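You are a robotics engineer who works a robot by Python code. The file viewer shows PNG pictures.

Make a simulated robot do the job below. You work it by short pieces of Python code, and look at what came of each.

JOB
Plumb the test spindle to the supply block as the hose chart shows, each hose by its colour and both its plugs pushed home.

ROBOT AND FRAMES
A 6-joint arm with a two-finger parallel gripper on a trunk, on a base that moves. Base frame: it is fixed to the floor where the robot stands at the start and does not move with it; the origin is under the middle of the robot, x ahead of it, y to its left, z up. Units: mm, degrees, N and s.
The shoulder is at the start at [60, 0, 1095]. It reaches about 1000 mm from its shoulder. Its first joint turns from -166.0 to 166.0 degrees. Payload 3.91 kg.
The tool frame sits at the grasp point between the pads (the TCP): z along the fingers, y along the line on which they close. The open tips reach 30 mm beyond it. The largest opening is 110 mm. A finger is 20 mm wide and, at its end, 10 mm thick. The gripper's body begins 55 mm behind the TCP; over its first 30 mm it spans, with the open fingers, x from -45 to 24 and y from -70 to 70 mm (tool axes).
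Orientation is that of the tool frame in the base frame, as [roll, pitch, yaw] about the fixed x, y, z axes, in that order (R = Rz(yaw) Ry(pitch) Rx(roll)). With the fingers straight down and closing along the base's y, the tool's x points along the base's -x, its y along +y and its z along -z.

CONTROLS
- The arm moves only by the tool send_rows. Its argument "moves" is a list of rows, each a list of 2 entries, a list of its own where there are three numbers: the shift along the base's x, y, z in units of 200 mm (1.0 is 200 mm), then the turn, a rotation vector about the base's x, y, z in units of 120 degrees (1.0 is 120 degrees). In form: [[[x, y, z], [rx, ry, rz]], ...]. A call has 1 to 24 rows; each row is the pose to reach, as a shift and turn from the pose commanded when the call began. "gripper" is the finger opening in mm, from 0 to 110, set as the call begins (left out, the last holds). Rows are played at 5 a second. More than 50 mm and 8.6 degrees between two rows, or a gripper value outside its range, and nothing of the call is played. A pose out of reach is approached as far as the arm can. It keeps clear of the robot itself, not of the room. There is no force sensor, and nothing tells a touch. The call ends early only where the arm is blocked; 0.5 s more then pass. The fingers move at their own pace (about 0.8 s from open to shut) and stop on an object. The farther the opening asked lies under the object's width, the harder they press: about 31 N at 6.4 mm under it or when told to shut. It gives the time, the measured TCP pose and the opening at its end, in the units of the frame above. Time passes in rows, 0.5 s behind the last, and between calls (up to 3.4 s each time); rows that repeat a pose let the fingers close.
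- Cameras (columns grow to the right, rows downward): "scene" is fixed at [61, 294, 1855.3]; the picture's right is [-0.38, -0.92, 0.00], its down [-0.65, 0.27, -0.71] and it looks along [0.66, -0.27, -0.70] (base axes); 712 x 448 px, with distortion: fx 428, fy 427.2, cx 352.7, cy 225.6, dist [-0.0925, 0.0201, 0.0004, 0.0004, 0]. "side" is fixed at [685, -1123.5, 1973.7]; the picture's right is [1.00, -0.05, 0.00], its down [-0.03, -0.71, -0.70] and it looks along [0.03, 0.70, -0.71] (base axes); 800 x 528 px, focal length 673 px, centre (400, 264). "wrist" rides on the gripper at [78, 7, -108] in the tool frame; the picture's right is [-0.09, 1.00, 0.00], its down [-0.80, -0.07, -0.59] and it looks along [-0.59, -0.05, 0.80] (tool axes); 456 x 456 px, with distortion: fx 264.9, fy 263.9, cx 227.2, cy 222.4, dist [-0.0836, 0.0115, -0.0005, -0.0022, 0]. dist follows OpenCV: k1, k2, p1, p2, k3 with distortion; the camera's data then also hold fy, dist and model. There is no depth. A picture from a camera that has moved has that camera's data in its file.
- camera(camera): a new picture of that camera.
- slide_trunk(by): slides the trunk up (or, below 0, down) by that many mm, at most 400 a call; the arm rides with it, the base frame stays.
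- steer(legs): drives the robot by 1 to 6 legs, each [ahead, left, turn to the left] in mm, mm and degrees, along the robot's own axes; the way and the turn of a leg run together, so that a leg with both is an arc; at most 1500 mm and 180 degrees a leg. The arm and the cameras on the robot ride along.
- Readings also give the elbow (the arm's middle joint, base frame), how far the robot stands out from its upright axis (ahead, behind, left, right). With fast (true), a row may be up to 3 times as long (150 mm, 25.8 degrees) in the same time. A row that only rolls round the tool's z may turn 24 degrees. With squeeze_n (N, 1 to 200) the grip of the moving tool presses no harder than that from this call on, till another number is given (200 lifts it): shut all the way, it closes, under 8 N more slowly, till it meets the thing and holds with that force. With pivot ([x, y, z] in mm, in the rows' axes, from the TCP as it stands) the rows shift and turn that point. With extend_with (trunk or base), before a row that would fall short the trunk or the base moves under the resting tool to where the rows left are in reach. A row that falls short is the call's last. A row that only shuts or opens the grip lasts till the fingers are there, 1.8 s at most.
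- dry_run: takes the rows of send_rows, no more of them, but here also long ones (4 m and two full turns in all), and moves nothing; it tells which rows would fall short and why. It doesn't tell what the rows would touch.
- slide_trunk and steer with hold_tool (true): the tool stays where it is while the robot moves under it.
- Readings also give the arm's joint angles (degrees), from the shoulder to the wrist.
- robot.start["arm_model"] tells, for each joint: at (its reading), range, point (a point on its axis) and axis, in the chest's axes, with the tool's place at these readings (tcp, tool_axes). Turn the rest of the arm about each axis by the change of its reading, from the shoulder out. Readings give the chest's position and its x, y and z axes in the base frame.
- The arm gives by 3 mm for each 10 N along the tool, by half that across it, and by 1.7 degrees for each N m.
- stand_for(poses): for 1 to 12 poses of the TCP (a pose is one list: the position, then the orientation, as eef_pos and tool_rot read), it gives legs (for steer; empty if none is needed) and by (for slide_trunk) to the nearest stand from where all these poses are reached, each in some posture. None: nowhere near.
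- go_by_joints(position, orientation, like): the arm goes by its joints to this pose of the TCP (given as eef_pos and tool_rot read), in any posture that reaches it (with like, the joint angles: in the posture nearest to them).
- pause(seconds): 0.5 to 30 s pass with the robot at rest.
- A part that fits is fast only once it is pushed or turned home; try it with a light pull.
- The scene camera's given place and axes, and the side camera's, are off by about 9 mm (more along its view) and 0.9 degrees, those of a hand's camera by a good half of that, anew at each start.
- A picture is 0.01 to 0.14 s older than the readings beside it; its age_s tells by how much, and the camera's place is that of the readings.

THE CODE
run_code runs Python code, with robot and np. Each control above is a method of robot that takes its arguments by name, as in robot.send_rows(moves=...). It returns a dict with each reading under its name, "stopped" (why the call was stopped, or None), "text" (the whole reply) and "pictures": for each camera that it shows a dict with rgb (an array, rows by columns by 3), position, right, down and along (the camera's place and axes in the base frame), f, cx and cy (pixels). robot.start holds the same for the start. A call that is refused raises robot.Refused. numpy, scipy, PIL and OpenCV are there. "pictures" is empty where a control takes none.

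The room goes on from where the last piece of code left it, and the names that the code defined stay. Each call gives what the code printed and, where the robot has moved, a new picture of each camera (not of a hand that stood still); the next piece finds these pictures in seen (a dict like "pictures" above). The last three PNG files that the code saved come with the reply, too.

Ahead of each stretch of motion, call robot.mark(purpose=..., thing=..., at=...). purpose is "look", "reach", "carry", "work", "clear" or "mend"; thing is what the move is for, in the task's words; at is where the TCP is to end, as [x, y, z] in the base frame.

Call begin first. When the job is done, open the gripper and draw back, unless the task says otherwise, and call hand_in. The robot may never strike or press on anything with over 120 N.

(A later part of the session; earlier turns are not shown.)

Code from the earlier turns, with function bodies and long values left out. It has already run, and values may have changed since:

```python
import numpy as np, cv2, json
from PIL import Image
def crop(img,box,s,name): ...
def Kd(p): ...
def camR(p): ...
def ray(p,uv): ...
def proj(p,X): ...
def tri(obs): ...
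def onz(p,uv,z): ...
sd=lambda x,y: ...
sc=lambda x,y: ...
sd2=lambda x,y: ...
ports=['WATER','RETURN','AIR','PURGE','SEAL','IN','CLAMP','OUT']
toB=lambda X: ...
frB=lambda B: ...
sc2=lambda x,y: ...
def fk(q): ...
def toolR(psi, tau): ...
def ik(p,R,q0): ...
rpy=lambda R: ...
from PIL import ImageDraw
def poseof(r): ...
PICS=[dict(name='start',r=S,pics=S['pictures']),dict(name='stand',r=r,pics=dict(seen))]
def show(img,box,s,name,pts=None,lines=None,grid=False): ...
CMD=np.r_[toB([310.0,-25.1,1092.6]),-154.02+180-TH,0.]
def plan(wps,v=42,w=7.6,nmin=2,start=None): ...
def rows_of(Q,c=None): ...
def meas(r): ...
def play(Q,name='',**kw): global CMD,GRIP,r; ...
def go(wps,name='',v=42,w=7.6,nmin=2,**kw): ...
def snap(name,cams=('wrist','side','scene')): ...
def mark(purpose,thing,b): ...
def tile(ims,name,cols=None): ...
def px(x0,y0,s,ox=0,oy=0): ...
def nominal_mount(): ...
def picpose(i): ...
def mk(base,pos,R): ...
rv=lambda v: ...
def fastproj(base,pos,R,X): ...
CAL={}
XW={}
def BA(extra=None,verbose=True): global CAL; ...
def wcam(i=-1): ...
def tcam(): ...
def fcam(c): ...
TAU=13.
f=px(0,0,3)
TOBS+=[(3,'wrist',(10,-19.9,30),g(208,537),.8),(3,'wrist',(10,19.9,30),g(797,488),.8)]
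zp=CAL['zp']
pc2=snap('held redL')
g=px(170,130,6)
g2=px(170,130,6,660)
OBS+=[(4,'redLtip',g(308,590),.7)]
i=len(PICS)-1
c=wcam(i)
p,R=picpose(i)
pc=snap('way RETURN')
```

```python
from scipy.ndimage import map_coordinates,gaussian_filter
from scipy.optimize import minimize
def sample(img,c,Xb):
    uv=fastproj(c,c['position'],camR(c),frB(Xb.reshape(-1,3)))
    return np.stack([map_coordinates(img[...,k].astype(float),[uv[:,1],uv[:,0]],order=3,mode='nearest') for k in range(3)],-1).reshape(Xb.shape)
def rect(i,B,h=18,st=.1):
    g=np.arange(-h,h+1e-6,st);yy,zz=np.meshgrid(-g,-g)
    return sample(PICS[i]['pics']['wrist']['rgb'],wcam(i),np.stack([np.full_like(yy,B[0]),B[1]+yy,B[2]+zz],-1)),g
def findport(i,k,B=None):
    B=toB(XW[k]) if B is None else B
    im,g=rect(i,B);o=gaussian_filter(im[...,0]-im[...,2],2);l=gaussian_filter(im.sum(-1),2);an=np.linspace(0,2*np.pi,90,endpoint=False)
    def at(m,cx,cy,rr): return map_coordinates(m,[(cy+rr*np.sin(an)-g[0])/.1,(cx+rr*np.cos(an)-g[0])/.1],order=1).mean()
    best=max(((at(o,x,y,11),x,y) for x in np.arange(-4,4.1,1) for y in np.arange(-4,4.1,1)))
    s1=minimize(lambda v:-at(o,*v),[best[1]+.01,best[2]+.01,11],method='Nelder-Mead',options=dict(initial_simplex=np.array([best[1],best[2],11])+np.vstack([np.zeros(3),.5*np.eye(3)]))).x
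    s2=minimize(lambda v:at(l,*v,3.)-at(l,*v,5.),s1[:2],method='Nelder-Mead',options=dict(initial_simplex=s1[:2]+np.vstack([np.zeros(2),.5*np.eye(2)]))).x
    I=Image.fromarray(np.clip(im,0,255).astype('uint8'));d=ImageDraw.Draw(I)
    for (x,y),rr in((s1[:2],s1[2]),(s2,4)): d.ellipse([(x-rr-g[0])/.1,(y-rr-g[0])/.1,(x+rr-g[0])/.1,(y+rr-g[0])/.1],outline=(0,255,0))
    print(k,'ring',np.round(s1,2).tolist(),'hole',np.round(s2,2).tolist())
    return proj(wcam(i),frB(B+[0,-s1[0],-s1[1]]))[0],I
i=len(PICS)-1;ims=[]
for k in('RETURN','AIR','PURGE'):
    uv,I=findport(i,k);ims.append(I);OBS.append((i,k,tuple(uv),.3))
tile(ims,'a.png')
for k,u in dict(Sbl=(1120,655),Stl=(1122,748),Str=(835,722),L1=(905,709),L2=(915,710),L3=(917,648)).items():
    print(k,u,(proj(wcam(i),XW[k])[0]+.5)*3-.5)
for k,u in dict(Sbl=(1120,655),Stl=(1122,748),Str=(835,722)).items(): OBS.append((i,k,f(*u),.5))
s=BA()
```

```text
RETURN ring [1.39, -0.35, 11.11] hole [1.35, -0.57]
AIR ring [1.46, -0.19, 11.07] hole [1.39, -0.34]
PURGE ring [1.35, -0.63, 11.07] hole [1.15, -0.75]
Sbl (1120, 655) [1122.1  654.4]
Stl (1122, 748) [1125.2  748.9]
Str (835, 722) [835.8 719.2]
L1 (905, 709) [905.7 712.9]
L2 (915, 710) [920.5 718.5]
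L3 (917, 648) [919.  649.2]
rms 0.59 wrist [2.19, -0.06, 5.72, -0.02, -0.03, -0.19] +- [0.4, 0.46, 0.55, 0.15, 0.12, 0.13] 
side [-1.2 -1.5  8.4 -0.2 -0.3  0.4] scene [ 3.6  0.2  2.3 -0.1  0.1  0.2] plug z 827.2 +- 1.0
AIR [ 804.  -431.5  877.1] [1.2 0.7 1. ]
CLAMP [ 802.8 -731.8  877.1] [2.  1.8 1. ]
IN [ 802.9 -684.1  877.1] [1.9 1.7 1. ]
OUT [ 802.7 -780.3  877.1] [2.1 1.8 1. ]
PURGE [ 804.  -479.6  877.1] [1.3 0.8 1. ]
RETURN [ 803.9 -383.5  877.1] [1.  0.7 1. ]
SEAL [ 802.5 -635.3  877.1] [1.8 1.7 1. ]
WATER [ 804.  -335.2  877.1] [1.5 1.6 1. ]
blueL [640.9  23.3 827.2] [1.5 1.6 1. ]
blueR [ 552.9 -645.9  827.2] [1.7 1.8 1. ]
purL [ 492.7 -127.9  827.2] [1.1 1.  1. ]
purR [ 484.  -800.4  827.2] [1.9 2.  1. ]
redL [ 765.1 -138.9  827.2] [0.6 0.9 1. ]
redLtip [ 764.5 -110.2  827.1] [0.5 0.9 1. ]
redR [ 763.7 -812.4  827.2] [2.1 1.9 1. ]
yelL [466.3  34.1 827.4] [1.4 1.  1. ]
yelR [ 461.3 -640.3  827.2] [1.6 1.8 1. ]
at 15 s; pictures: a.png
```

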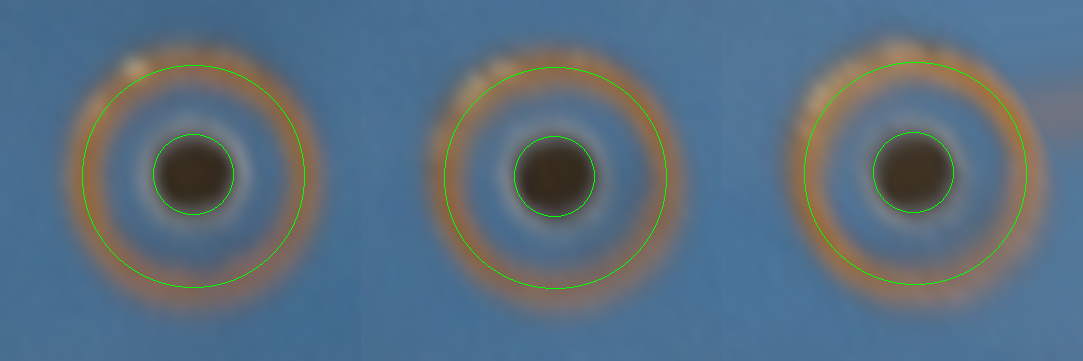

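```python
go([[736,-374,910,2,TAU],[753,-382.2,902.8,0,TAU]],'pre RETURN',v=28,w=6)
pc=snap('pre RETURN')
show(pc['wrist']['rgb'],(0,100,456,300),3,'a.png',proj(wcam(),[XW[k] for k in ports[:5]]));
show(pc['wrist']['rgb'],(180,160,280,280),8,'b.png',proj(wcam(),[XW[k] for k in ports[:5]]));
```

```text
pre RETURN t 16.8 n 5 cmd [ 753.  -382.2  902.8    0.    13. ] meas-cmd [0.97, -1.12, -0.3, 0.04, -0.2] roll -0.10 w 15.5 q [-12.6, 45.2, 0.0, 67.1, -3.6, 55.2, 14.5] chest z 944.0
at 17 s; pictures: scene, wrist, side, a.png, b.png
```

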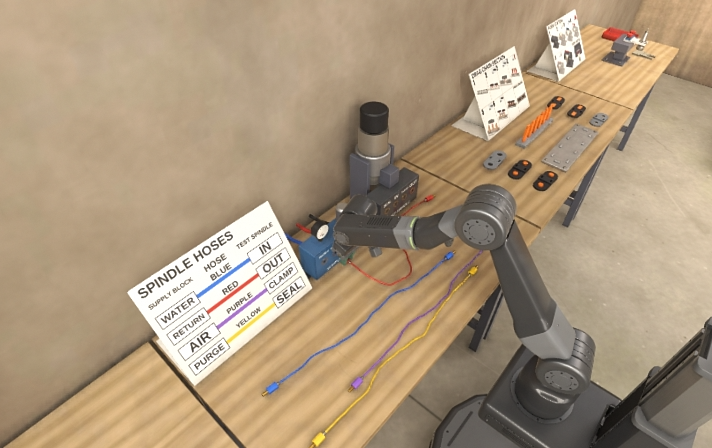

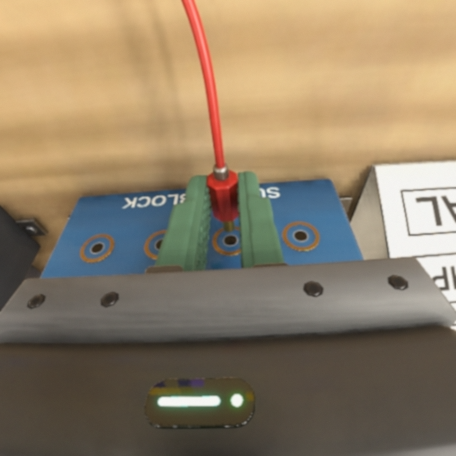

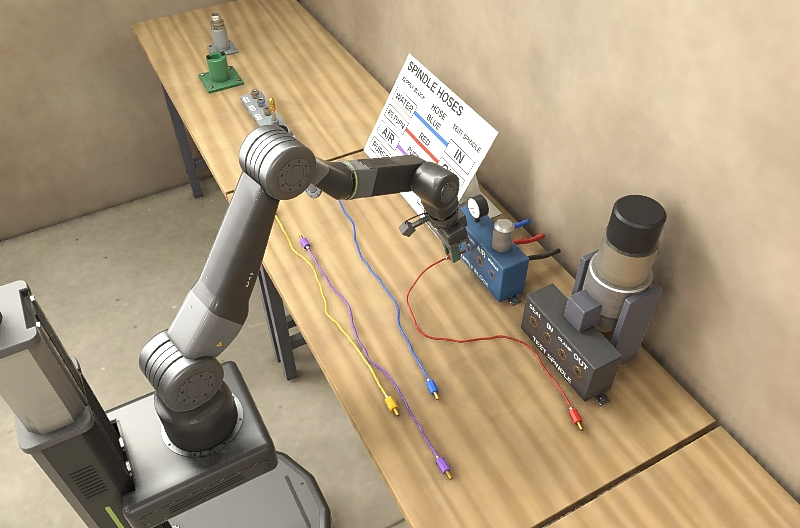

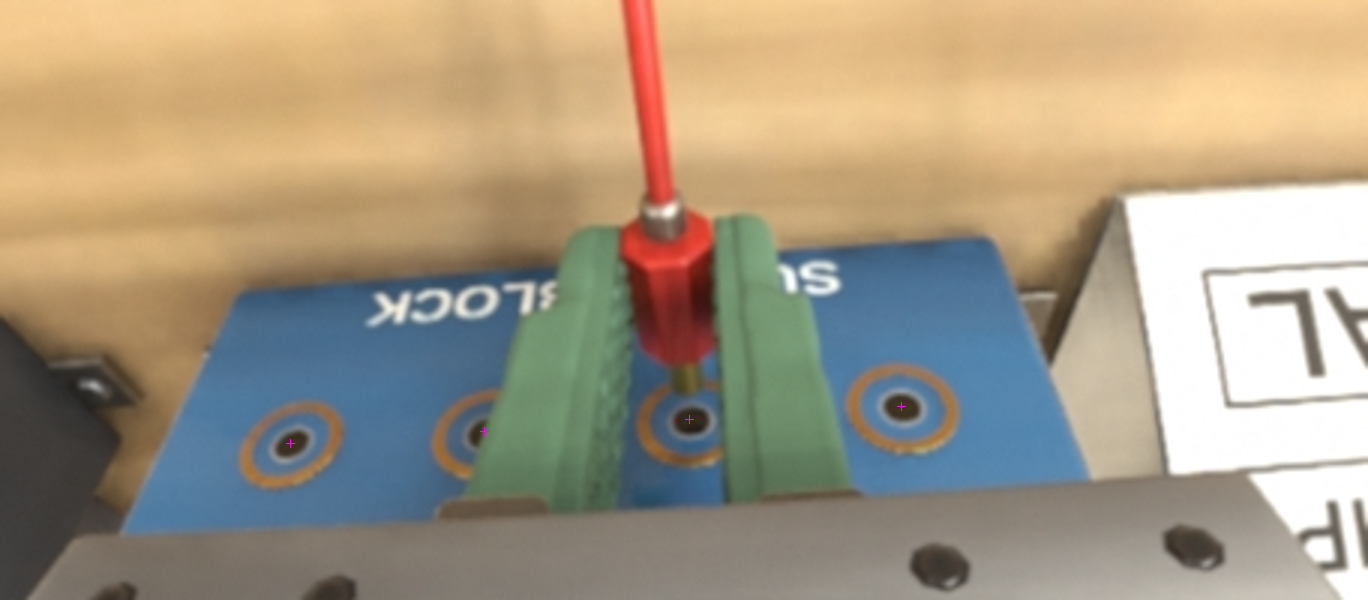

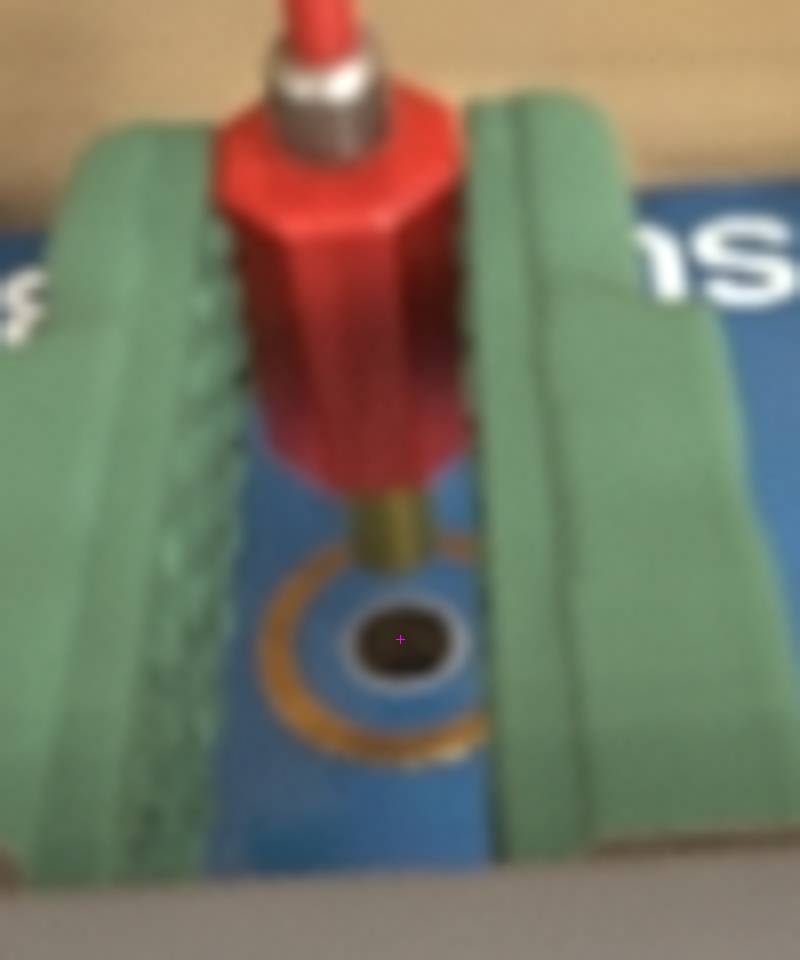

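```python
i=len(PICS)-1
for k in('WATER','PURGE'):
    uv,I=findport(i,k);OBS.append((i,k,tuple(uv),.3))
g=px(180,160,8);OBS.append((i,'RETURN',g(404,641),.3))
f1=px(0,100,3);OBS.append((i,'Str',f1(1228,406),.5))
def extra(X,ni):
    o=[]
    for grp in (ports[:4],ports[4:]):
        Q=np.array([X[ni[k]] for k in grp]);o+=list((np.diff(Q,2,axis=0)/.1).ravel());o.append((np.linalg.norm(Q[3]-Q[0])-144)/.3)
    return np.array(o)
s=BA(extra)
def plugmodel(tip,pitch,yaw=0):
    # tool-frame outline; tip = centre of the pin's end
    t=np.radians(pitch);d=np.array([-np.cos(t),np.sin(np.radians(yaw)),np.sin(t)]);y=np.array([0,1.,0]);up=np.array([-np.sin(t),0,-np.cos(t)])
    an=np.radians(22.5+45*np.arange(9));oc=8.66*(np.outer(np.cos(an),y)+np.outer(np.sin(an),up));a2=np.linspace(0,2*np.pi,25);ci=np.outer(np.cos(a2),y)+np.outer(np.sin(a2),up)
    L=[tip-d*17+oc,tip-d*43+oc,tip+2.6*ci,tip-1.2*d+3.75*ci]+[np.array([tip-d*17+o,tip-d*43+o]) for o in oc[:4]]
    return L,d,up
def inhand(i,zplug=None):
    pass
tc=tcam()
ig=5;pg,Rg=picpose(ig);pg4,_=CAL['Tp'][4]
tip=(onz(wcam(4),g2(1014,590),CAL['zp'])-pg4)@CAL['Tp'][4][1];print('tip tool',tip)
L,d,up=plugmodel(tip,13)
p,R=CAL['Tp'][i];pt=(XW['RETURN']-p)@R;print('port in tool',pt,'along %.1f lateral %.2f up %.2f'%((pt-tip)@d,pt[1]-tip[1],(pt-tip)@up))
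show(PICS[i]['pics']['wrist']['rgb'],(180,160,280,280),8,'b.png',proj(tc,[tip+d*((pt-tip)@d)]),[proj(tc,l) for l in L]);
```

```text
WATER ring [-0.17, -0.2, 11.14] hole [-0.06, -0.33]
PURGE ring [-0.15, 0.01, 11.08] hole [-0.37, -0.16]
rms 0.57 wrist [2.23, -0.15, 5.77, -0.06, -0.04, -0.24] +- [0.37, 0.44, 0.5, 0.15, 0.11, 0.11] 
side [-2.1 -1.6  9.9 -0.2 -0.2  0.4] scene [ 4.   0.3  3.  -0.1  0.1  0.2] plug z 827.4 +- 0.9
AIR [ 803.7 -431.2  877.4] [0.6 0.5 0.7]
CLAMP [ 802.4 -731.4  877.4] [1.4 1.3 0.7]
IN [ 802.4 -683.4  877.4] [1.4 1.3 0.7]
OUT [ 802.5 -779.4  877.4] [1.6 1.4 0.7]
PURGE [ 803.7 -479.2  877.4] [0.7 0.5 0.7]
RETURN [ 803.6 -383.2  877.4] [0.6 0.5 0.7]
SEAL [ 802.3 -635.4  877.4] [1.5 1.3 0.7]
WATER [ 803.5 -335.2  877.4] [0.6 0.5 0.7]
blueL [641.1  23.2 827.3] [1.5 1.6 1. ]
blueR [ 552.9 -645.4  827.4] [1.5 1.6 1. ]
purL [ 492.8 -128.   827.4] [1.1 1.  1. ]
purR [ 484.  -799.7  827.4] [1.7 1.8 1. ]
redL [ 765.1 -139.   827.3] [0.5 0.9 1. ]
redLtip [ 764.4 -110.3  827.3] [0.5 0.9 0.9]
redR [ 763.5 -811.7  827.4] [1.9 1.8 1. ]
yelL [466.5  33.7 827.6] [1.3 1.  1. ]
yelR [ 461.4 -639.8  827.4] [1.5 1.7 1. ]
tip tool [-31.9   0.   34.3]
port in tool [-43.2   0.1  35.7] along 11.4 lateral 0.08 up 1.20
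at 17 s; pictures: b.png
```

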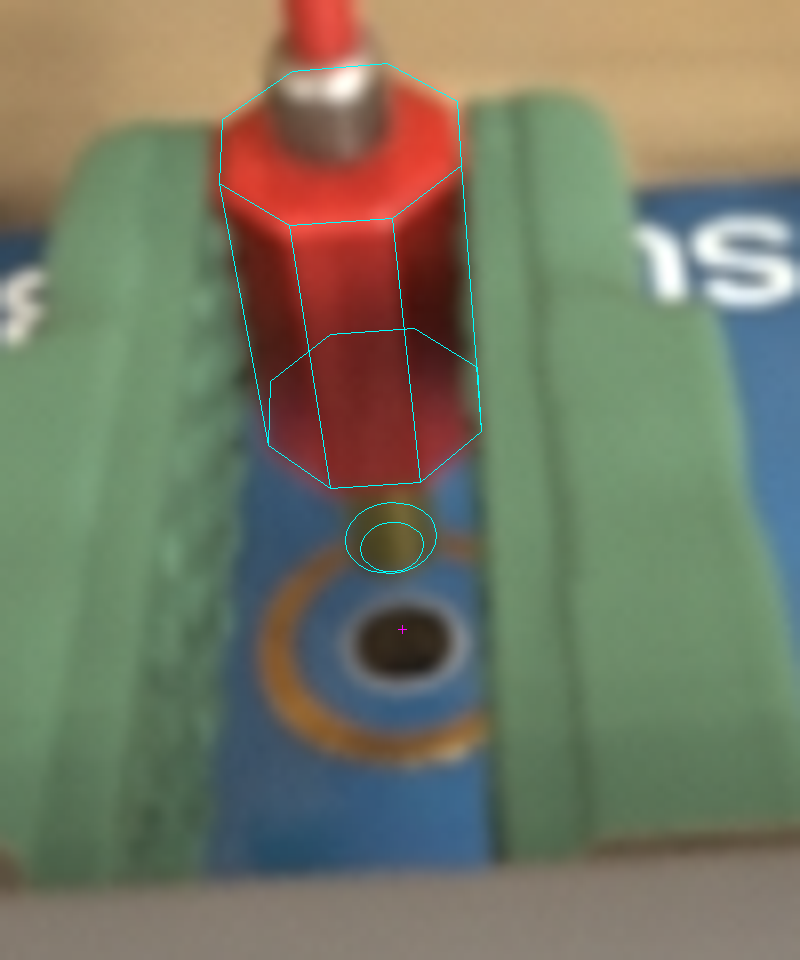

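```python
mark('work','push the red plug home in RETURN',[783,-382.2,903.6])
play([[759,-382.1,903.6,0,TAU],[764,-382.1,903.6,0,TAU],[767,-382.1,903.6,0,TAU],[769.5,-382.1,903.6,0,TAU]],'enter RETURN')
pc=snap('enter RETURN')
i=len(PICS)-1;print(toB(picpose(i)[0])-CMD[:3])
uv,I=findport(i,'WATER');uv,I=findport(i,'PURGE')
show(pc['wrist']['rgb'],(180,160,280,280),8,'b.png',proj(wcam(),[XW['RETURN']]),[proj(tc,l) for l in L]);
```

```text
enter RETURN t 17.8 n 4 cmd [ 769.5 -382.1  903.6    0.    13. ] meas-cmd [-4.84, -1.14, 0.2, 0.02, -1.2] roll -0.20 w 15.5 q [-12.4, 47.1, 0.0, 63.5, -3.2, 58.0, 13.9] chest z 946.3
[-5.1 -1.3  0.2]
WATER ring [0.77, -0.12, 11.07] hole [0.89, -0.24]
PURGE ring [1.01, 0.21, 11.08] hole [0.77, -0.0]
at 18 s; pictures: scene, wrist, side, b.png
```

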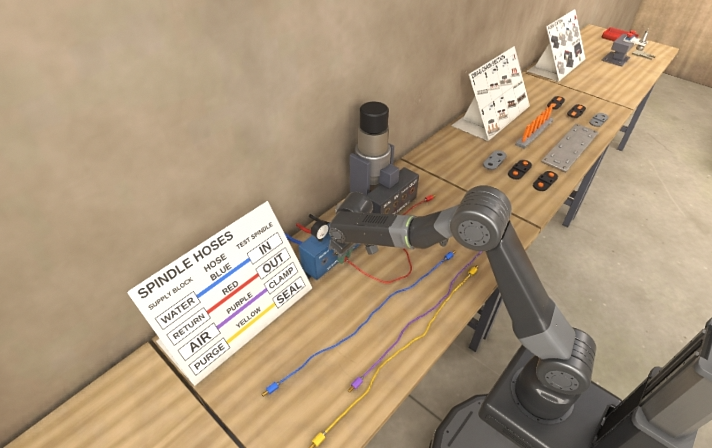

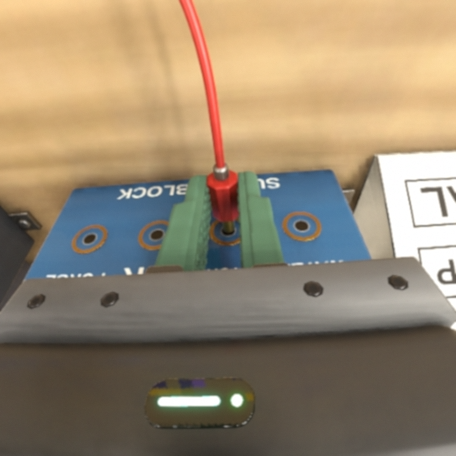

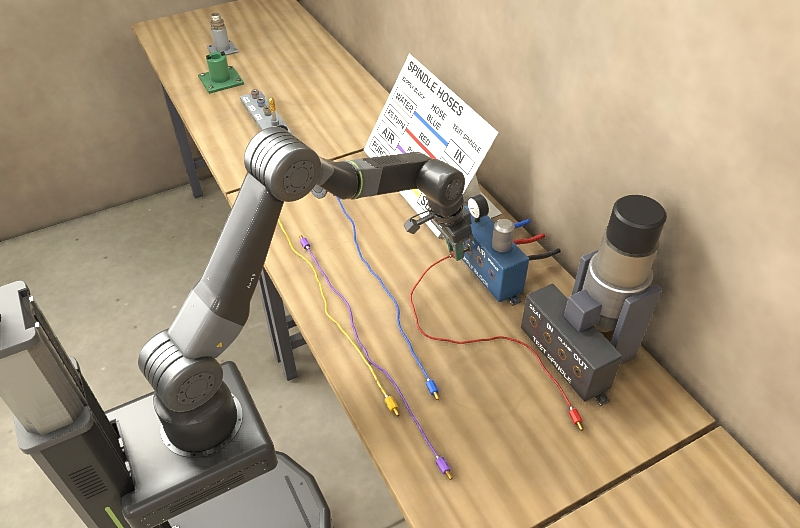

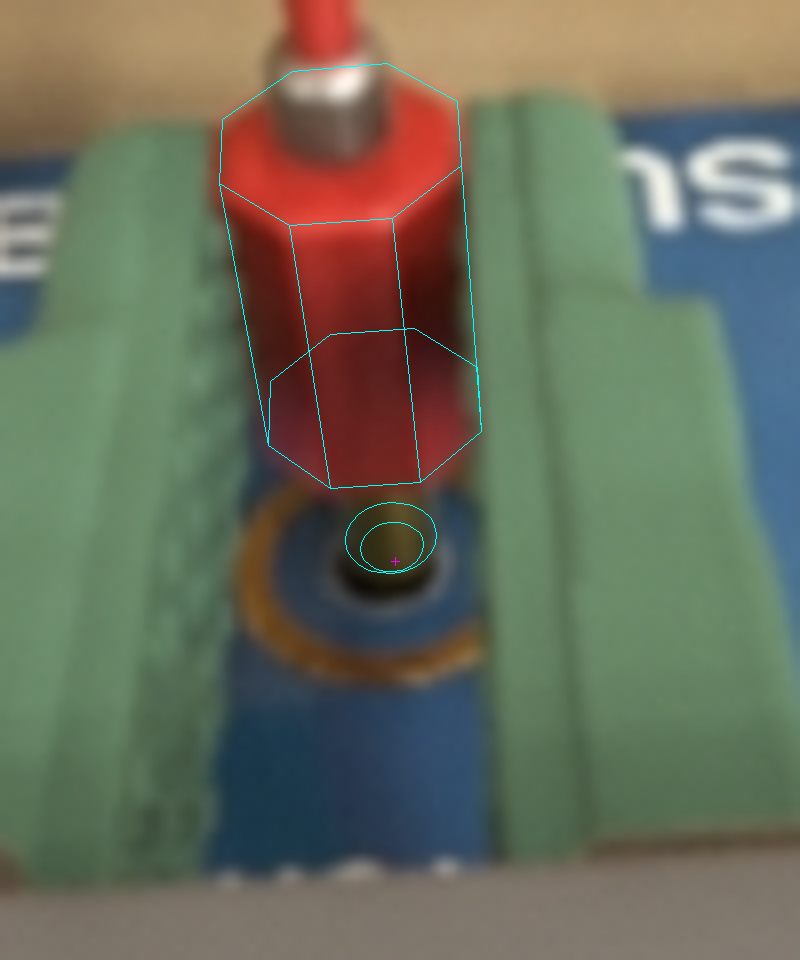

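```python
i=len(PICS)-1
for k in('WATER','PURGE'):
    uv,I=findport(i,k);OBS.append((i,k,tuple(uv),.3))
OBS.append((i,'Str',px(0,0,1)(408,232),1.))
s=BA(extra,False);tc=tcam()
for j in (4,5,7,8):
    p,R=CAL['Tp'].get(j) or picpose(j);print(j,PICS[j]['name'],toB(p)-PICS[j]['cmd'][:3],toB(picpose(j)[0])-PICS[j]['cmd'][:3])
B=toB(XW['RETURN']);im,gg=rect(i,B,h=15,st=.04)
I=Image.fromarray(np.clip(im*2.2,0,255).astype('uint8'));d=ImageDraw.Draw(I)
for rr in(4,11.1): d.ellipse([(15-rr)/.04,(15-rr)/.04,(15+rr)/.04,(15+rr)/.04],outline=(0,255,0))
for z in range(-6,7): d.line([0,(15+z)/.04,20,(15+z)/.04],fill=(255,255,0))
I.save('a.png')
tile([show(np.clip(PICS[j]['pics']['wrist']['rgb']*gn,0,255).astype('uint8'),(212,212,246,250),14,None) for j,gn in((5,1),(7,1.5),(8,2.))],'b.png')
```

```text
WATER ring [0.77, -0.12, 11.07] hole [0.89, -0.24]
PURGE ring [1.01, 0.21, 11.08] hole [0.77, -0.0]
rms 0.73 wrist [2.24, -0.13, 5.56, -0.06, -0.04, -0.27] +- [0.37, 0.44, 0.5, 0.15, 0.11, 0.11] 
side [-2.6 -1.4  9.6 -0.1 -0.2  0.4] scene [ 4.   0.2  2.6 -0.1  0.1  0.2] plug z 827.5 +- 0.9
4 open redL [-0.3 -1.   0.9] [-0.4 -1.1  0.8]
5 held redL [-0.7 -1.2  1.1] [-0.7 -1.2  1.1]
7 pre RETURN [ 0.6 -1.3 -0.1] [ 0.6 -1.   0. ]
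8 enter RETURN [-5.2 -0.7  0.2] [-5.1 -1.3  0.2]
at 18 s; pictures: a.png, b.png
```

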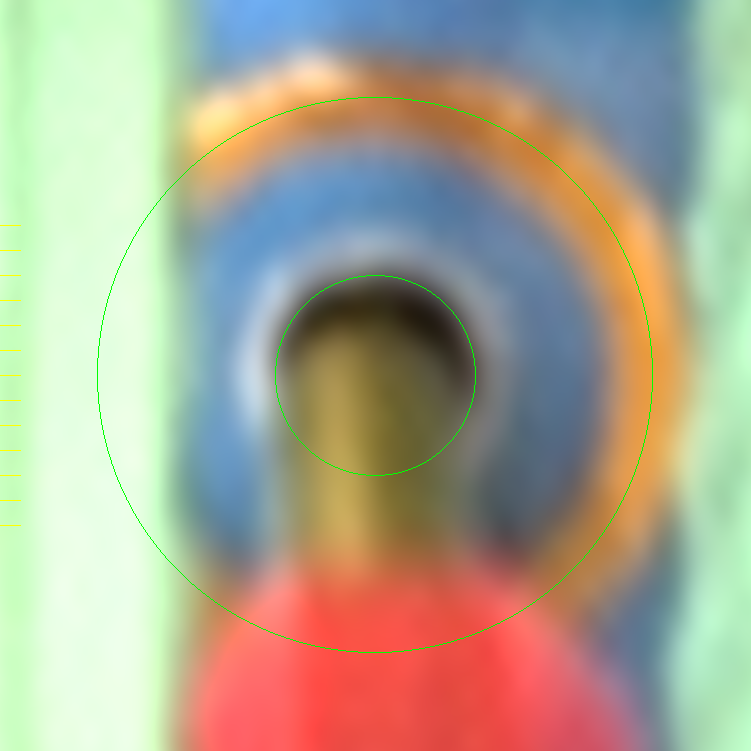

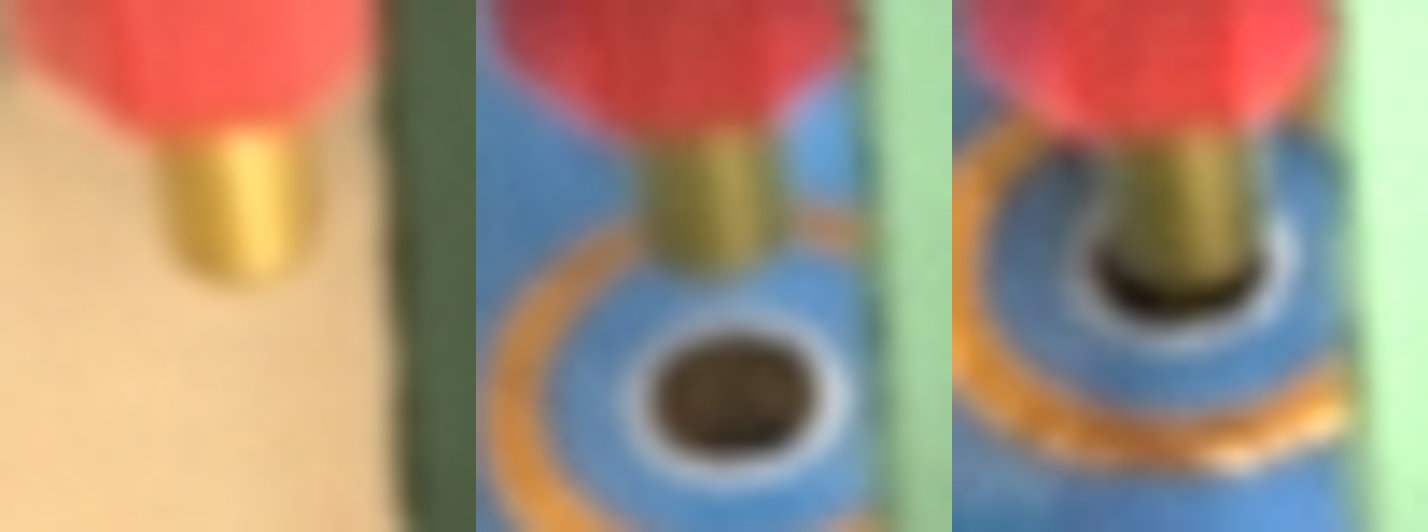

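```python
OBS=[o for o in OBS if not(o[0]==8 and o[1]=='Str')];s=BA(extra,False);tc=tcam()
mark('mend','line the red plug up with RETURN',[763.3,-382.1,904.8])
play([[764,-382.1,903.9,0,TAU],[763.3,-382.1,904.8,0,TAU]],'ease')
def portview(k,others,name='a.png',gain=2.0):
    pc=snap('at '+k,('wrist',));i=len(PICS)-1
    for o in others:
        uv,I=findport(i,o);OBS.append((i,o,tuple(uv),.3))
    BA(extra,False);p,R=CAL['Tp'][i];print('pose-cmd',toB(p)-CMD[:3])
    B=toB(XW[k]);im,gg=rect(i,B,h=15,st=.04)
    I=Image.fromarray(np.clip(im*gain,0,255).astype('uint8'));d=ImageDraw.Draw(I)
    for rr in(4,11.1): d.ellipse([(15-rr)/.04,(15-rr)/.04,(15+rr)/.04,(15+rr)/.04],outline=(0,255,0))
    I.save(name);pt=(XW[k]-p)@R;L,d,up=plugmodel(tip,13)
    print('port in tool',pt,'along %.1f lateral %.2f up %.2f'%((pt-tip)@d,pt[1]-tip[1],(pt-tip)@up))
portview('RETURN',['WATER','PURGE'])
```

```text
rms 0.57 wrist [2.27, -0.14, 5.67, -0.06, -0.05, -0.23] +- [0.37, 0.44, 0.49, 0.15, 0.11, 0.11] 
side [-2.2 -1.4  9.6 -0.1 -0.2  0.4] scene [ 3.9  0.3  2.8 -0.1  0.1  0.2] plug z 827.5 +- 0.9
ease t 18.8 n 2 cmd [ 763.3 -382.1  904.8    0.    13. ] meas-cmd [-0.3, -0.67, 1.9, -0.02, 0.0] roll 0.10 w 15.5 q [-12.4, 46.2, 0.0, 64.9, -3.3, 56.2, 14.2] chest z 945.7
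WATER ring [-0.14, -0.52, 11.17] hole [-0.03, -0.65]
PURGE ring [1.12, -0.48, 11.14] hole [0.93, -0.72]
rms 0.58 wrist [2.35, -0.15, 5.63, -0.07, -0.07, -0.24] +- [0.37, 0.44, 0.49, 0.15, 0.11, 0.11] 
side [-2.7 -1.4 10.2 -0.1 -0.2  0.4] scene [ 4.   0.5  3.  -0.1  0.1  0.2] plug z 827.7 +- 0.9
pose-cmd [ 0.1 -0.5  0.7]
port in tool [-32.6  -0.9  35.8] along 1.1 lateral -0.87 up -1.33
at 19 s; pictures: scene, wrist, side, a.png
```

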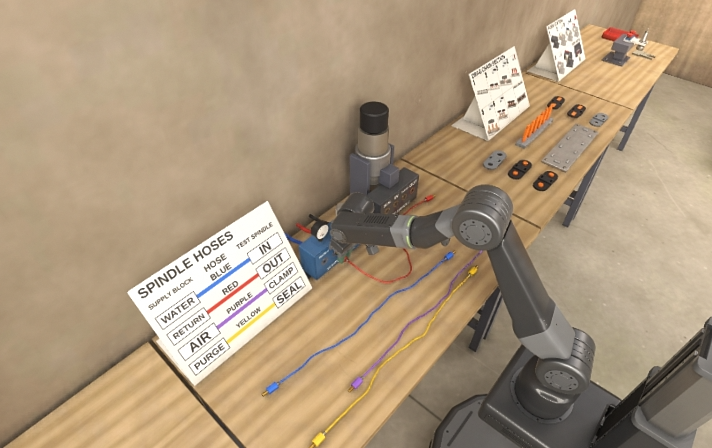

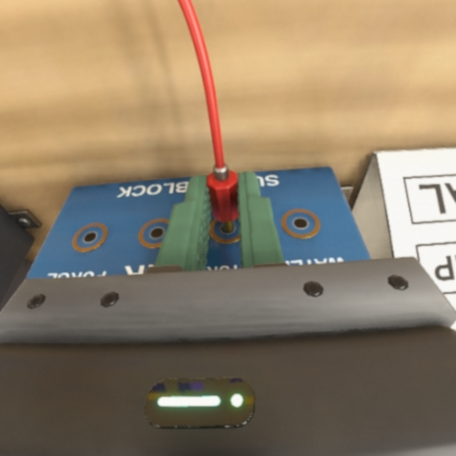

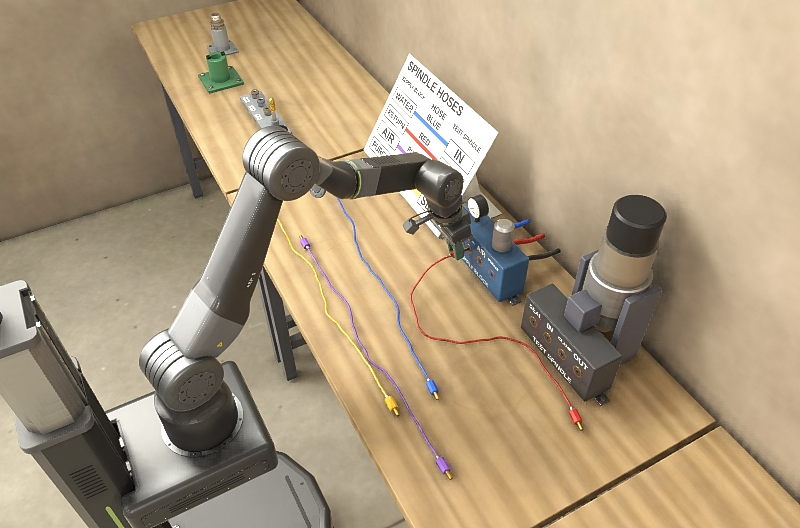

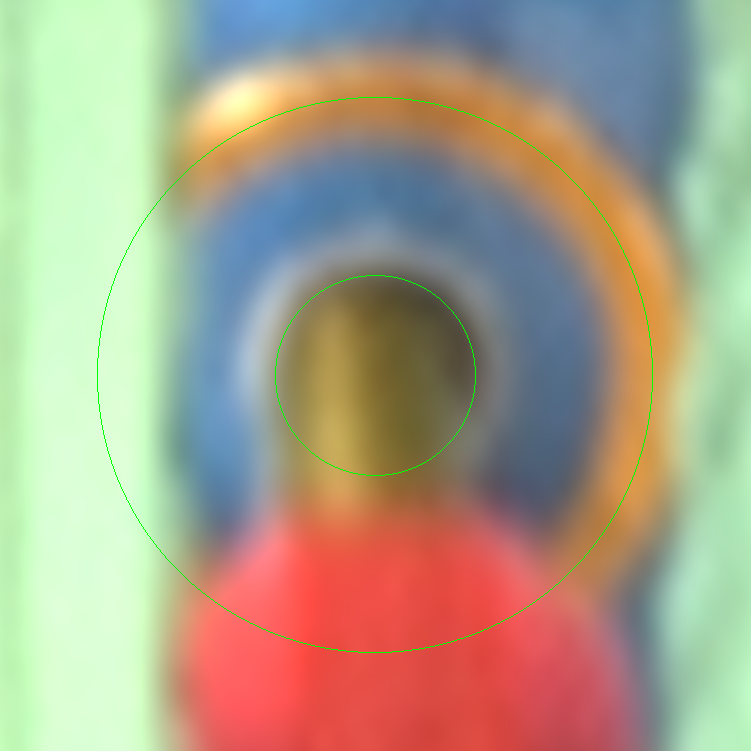

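```python
mark('work','push the red plug home in RETURN',[783,-382.8,904])
play([[763.0,-382.8,904.0,0,TAU],[763.6,-382.8,904.0,0,TAU],[765.2,-382.8,904.0,0,TAU],[767,-382.8,904.0,0,TAU]],'enter')
portview('RETURN',['WATER','PURGE'])
```

```text
enter t 19.7 n 4 cmd [ 767.  -382.8  904.     0.    13. ] meas-cmd [-2.96, -0.8, 0.2, -0.04, -0.1] roll -0.00 w 15.5 q [-12.4, 46.5, 0.0, 64.6, -3.3, 56.3, 14.2] chest z 945.5
WATER ring [-0.24, -0.51, 11.07] hole [-0.13, -0.64]
PURGE ring [-0.54, -0.84, 11.03] hole [-0.71, -1.05]
rms 0.57 wrist [2.25, -0.23, 5.69, -0.08, -0.07, -0.24] +- [0.37, 0.44, 0.48, 0.15, 0.11, 0.11] 
side [-2.8 -1.5 10.3 -0.1 -0.2  0.4] scene [ 4.1  0.5  3.  -0.1  0.1  0.2] plug z 827.6 +- 0.9
pose-cmd [-3.  -0.3  0.7]
port in tool [-32.3  -0.3  34.7] along 0.5 lateral -0.35 up -0.32
at 20 s; pictures: scene, wrist, side, a.png
```

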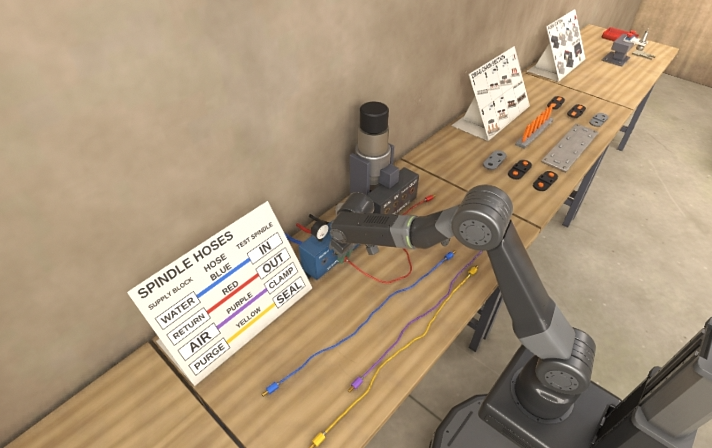

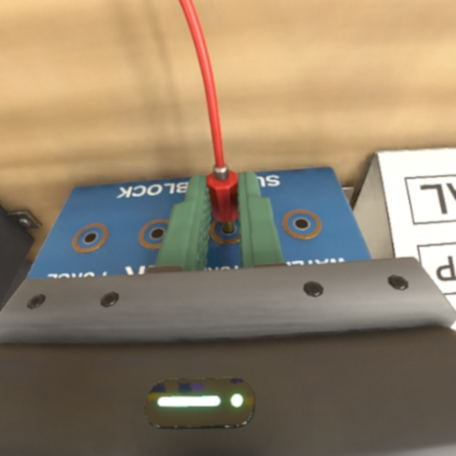

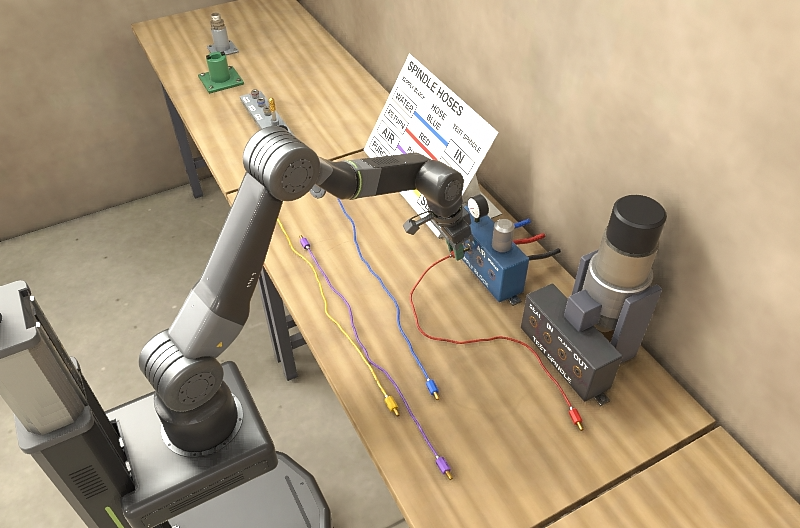

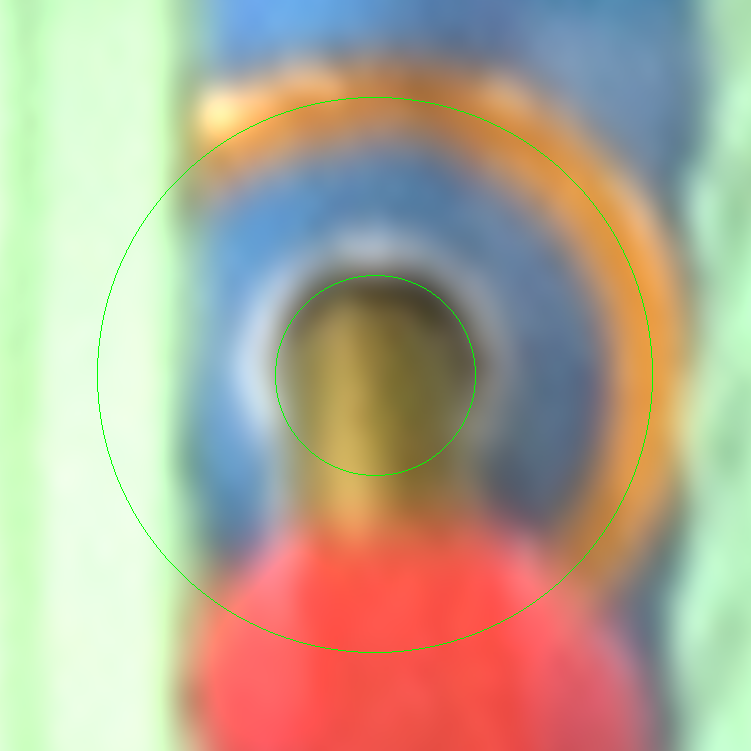

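```python
ims=[]
for j,gn in((7,1.5),(8,1.8),(9,1.8),(10,1.8)):
    ims.append(show(np.clip(PICS[j]['pics']['wrist']['rgb']*gn,0,255).astype('uint8'),(216,212,242,244),14,None))
    p,R=CAL['Tp'][j];pt=(XW['RETURN']-p)@R;L,d,up=plugmodel(tip,13);m=meas(dict(eef_pos=p,tool_rot=rpy(R)))
    print(j,np.round(m,2).tolist(),'along %.1f lateral %.2f up %.2f'%((pt-tip)@d,pt[1]-tip[1],(pt-tip)@up),PICS[j]['r']['robot x, y, heading'],PICS[j]['r']['chest position'])
tile(ims,'a.png')
tile([show(seen['side']['rgb'],(395,160,525,290),6,None),show(seen['scene']['rgb'],(295,185,395,285),7,None)],'b.png')
```

```text
7 [753.4, -383.54, 903.02, 0.07, 12.78, -0.14] along 11.2 lateral 0.10 up 1.42 [249.5, -379.0, 25.6] [251.5, -378.7, 944.0]
8 [764.34, -382.88, 904.0, 0.04, 11.84, -0.15] along 0.7 lateral -0.51 up 1.04 [249.3, -379.1, 25.6] [250.3, -380.5, 946.3]
9 [763.42, -382.6, 905.55, -0.02, 13.03, 0.08] along 1.0 lateral -0.87 up -1.32 [249.7, -378.9, 25.6] [251.1, -379.2, 945.7]
10 [764.0, -383.07, 904.66, -0.03, 12.87, 0.0] along 0.5 lateral -0.35 up -0.32 [249.5, -379.0, 25.6] [251.5, -380.2, 945.5]
at 20 s; pictures: a.png, b.png
```

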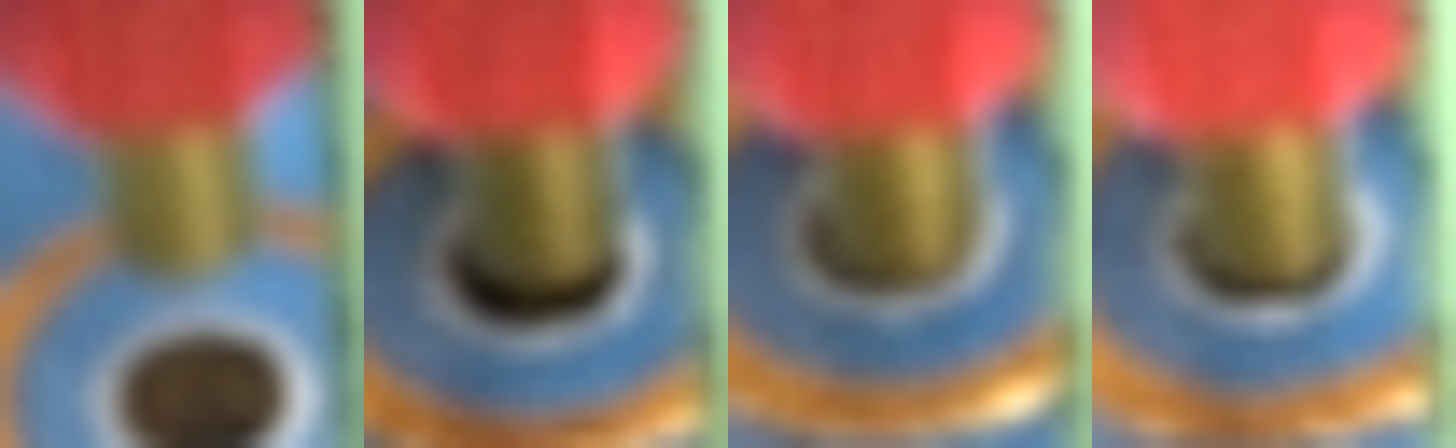

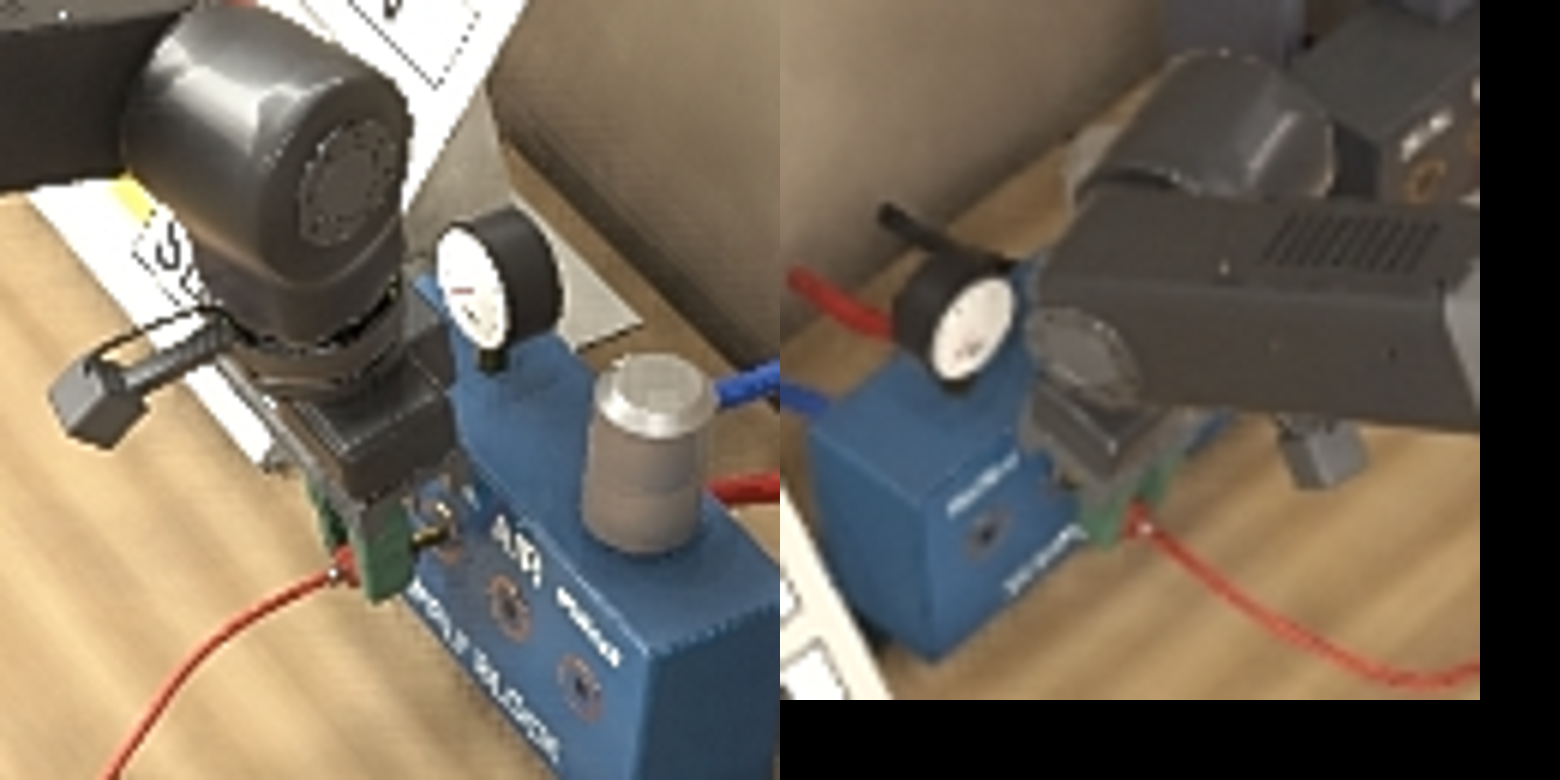

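```python
play([[768.5,-383,904.2,0,TAU+.2],[770,-383,904.3,0,TAU+.4]],'push')
portview('RETURN',['WATER','PURGE'])
```

```text
push t 20.3 n 2 cmd [ 770.  -383.   904.3    0.    13.4] meas-cmd [-1.0, -0.21, -0.1, -0.04, -0.1] roll -0.00 w 15.5 q [-12.3, 46.8, 0.0, 64.0, -3.6, 56.2, 14.3] chest z 945.5
WATER ring [-0.18, 0.29, 11.04] hole [-0.07, 0.11]
PURGE ring [-0.71, 0.19, 11.01] hole [-0.95, 0.0]
rms 0.57 wrist [2.21, -0.2, 5.74, -0.07, -0.06, -0.24] +- [0.36, 0.44, 0.48, 0.15, 0.11, 0.1] 
side [-2.6 -1.5 10.1 -0.1 -0.2  0.4] scene [ 4.1  0.5  3.  -0.1  0.1  0.2] plug z 827.6 +- 0.9
pose-cmd [-1.6 -0.3  0.4]
port in tool [-27.8  -0.1  34.2] along -4.0 lateral -0.07 up -0.77
at 20 s; pictures: scene, wrist, side, a.png
```

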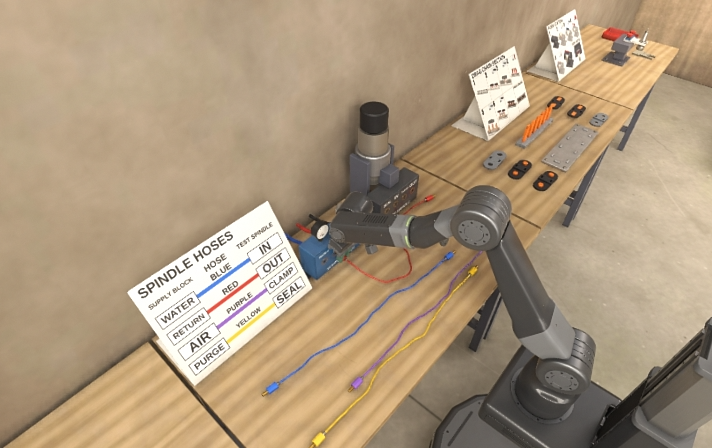

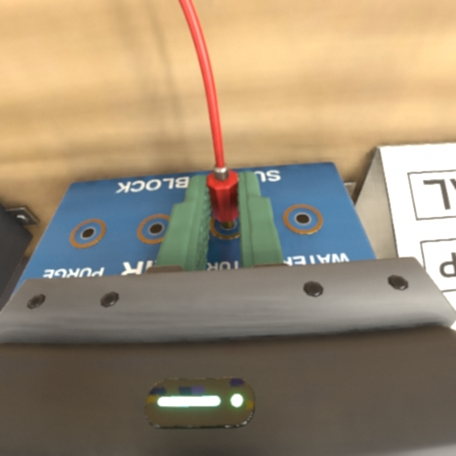

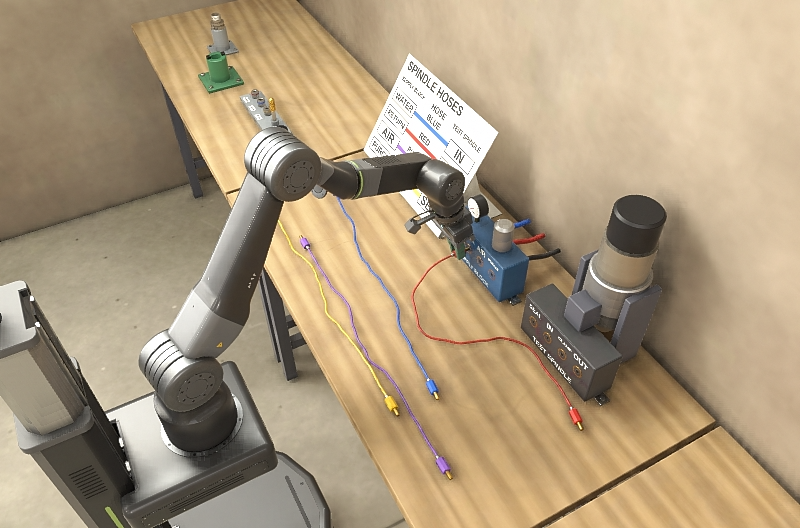

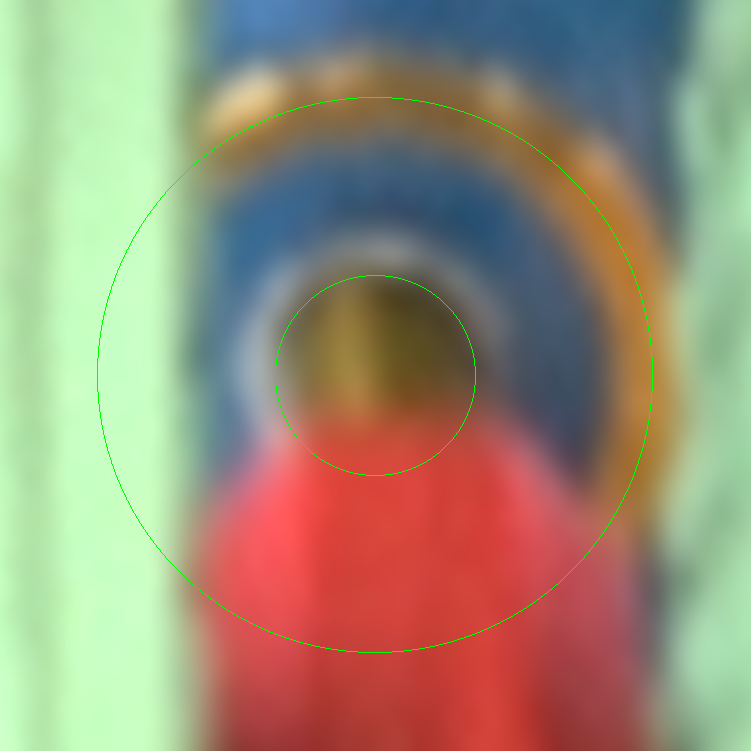

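```python
play([[a,-383.1,904.2,0,TAU+.3] for a in(773.5,777.5,781,783.5,785.5)],'home')
portview('RETURN',['WATER','PURGE'])
tile([show(seen['wrist']['rgb'],(180,160,280,260),7,None),show(seen['side']['rgb'],(425,215,495,285),10,None)],'b.png')
```

```text
home t 21.5 n 5 cmd [ 785.5 -383.1  904.2    0.    13.3] meas-cmd [-5.63, 0.11, 1.2, -0.06, -0.7] roll -0.10 w 15.5 q [-12.1, 48.6, 0.0, 60.6, -3.3, 58.5, 13.8] chest z 946.2
WATER ring [0.3, 0.38, 11.12] hole [0.42, 0.2]
PURGE ring [0.73, 0.52, 11.09] hole [0.49, 0.22]
rms 0.56 wrist [2.28, -0.15, 5.73, -0.06, -0.07, -0.23] +- [0.36, 0.44, 0.48, 0.14, 0.11, 0.1] 
side [-2.6 -1.5 10.2 -0.1 -0.2  0.4] scene [ 4.   0.5  3.  -0.1  0.1  0.2] plug z 827.6 +- 0.9
pose-cmd [-5.9 -0.2  1.1]
port in tool [-17.1  -0.1  32. ] along -14.9 lateral -0.07 up -1.09
at 22 s; pictures: scene, wrist, side, a.png, b.png
```

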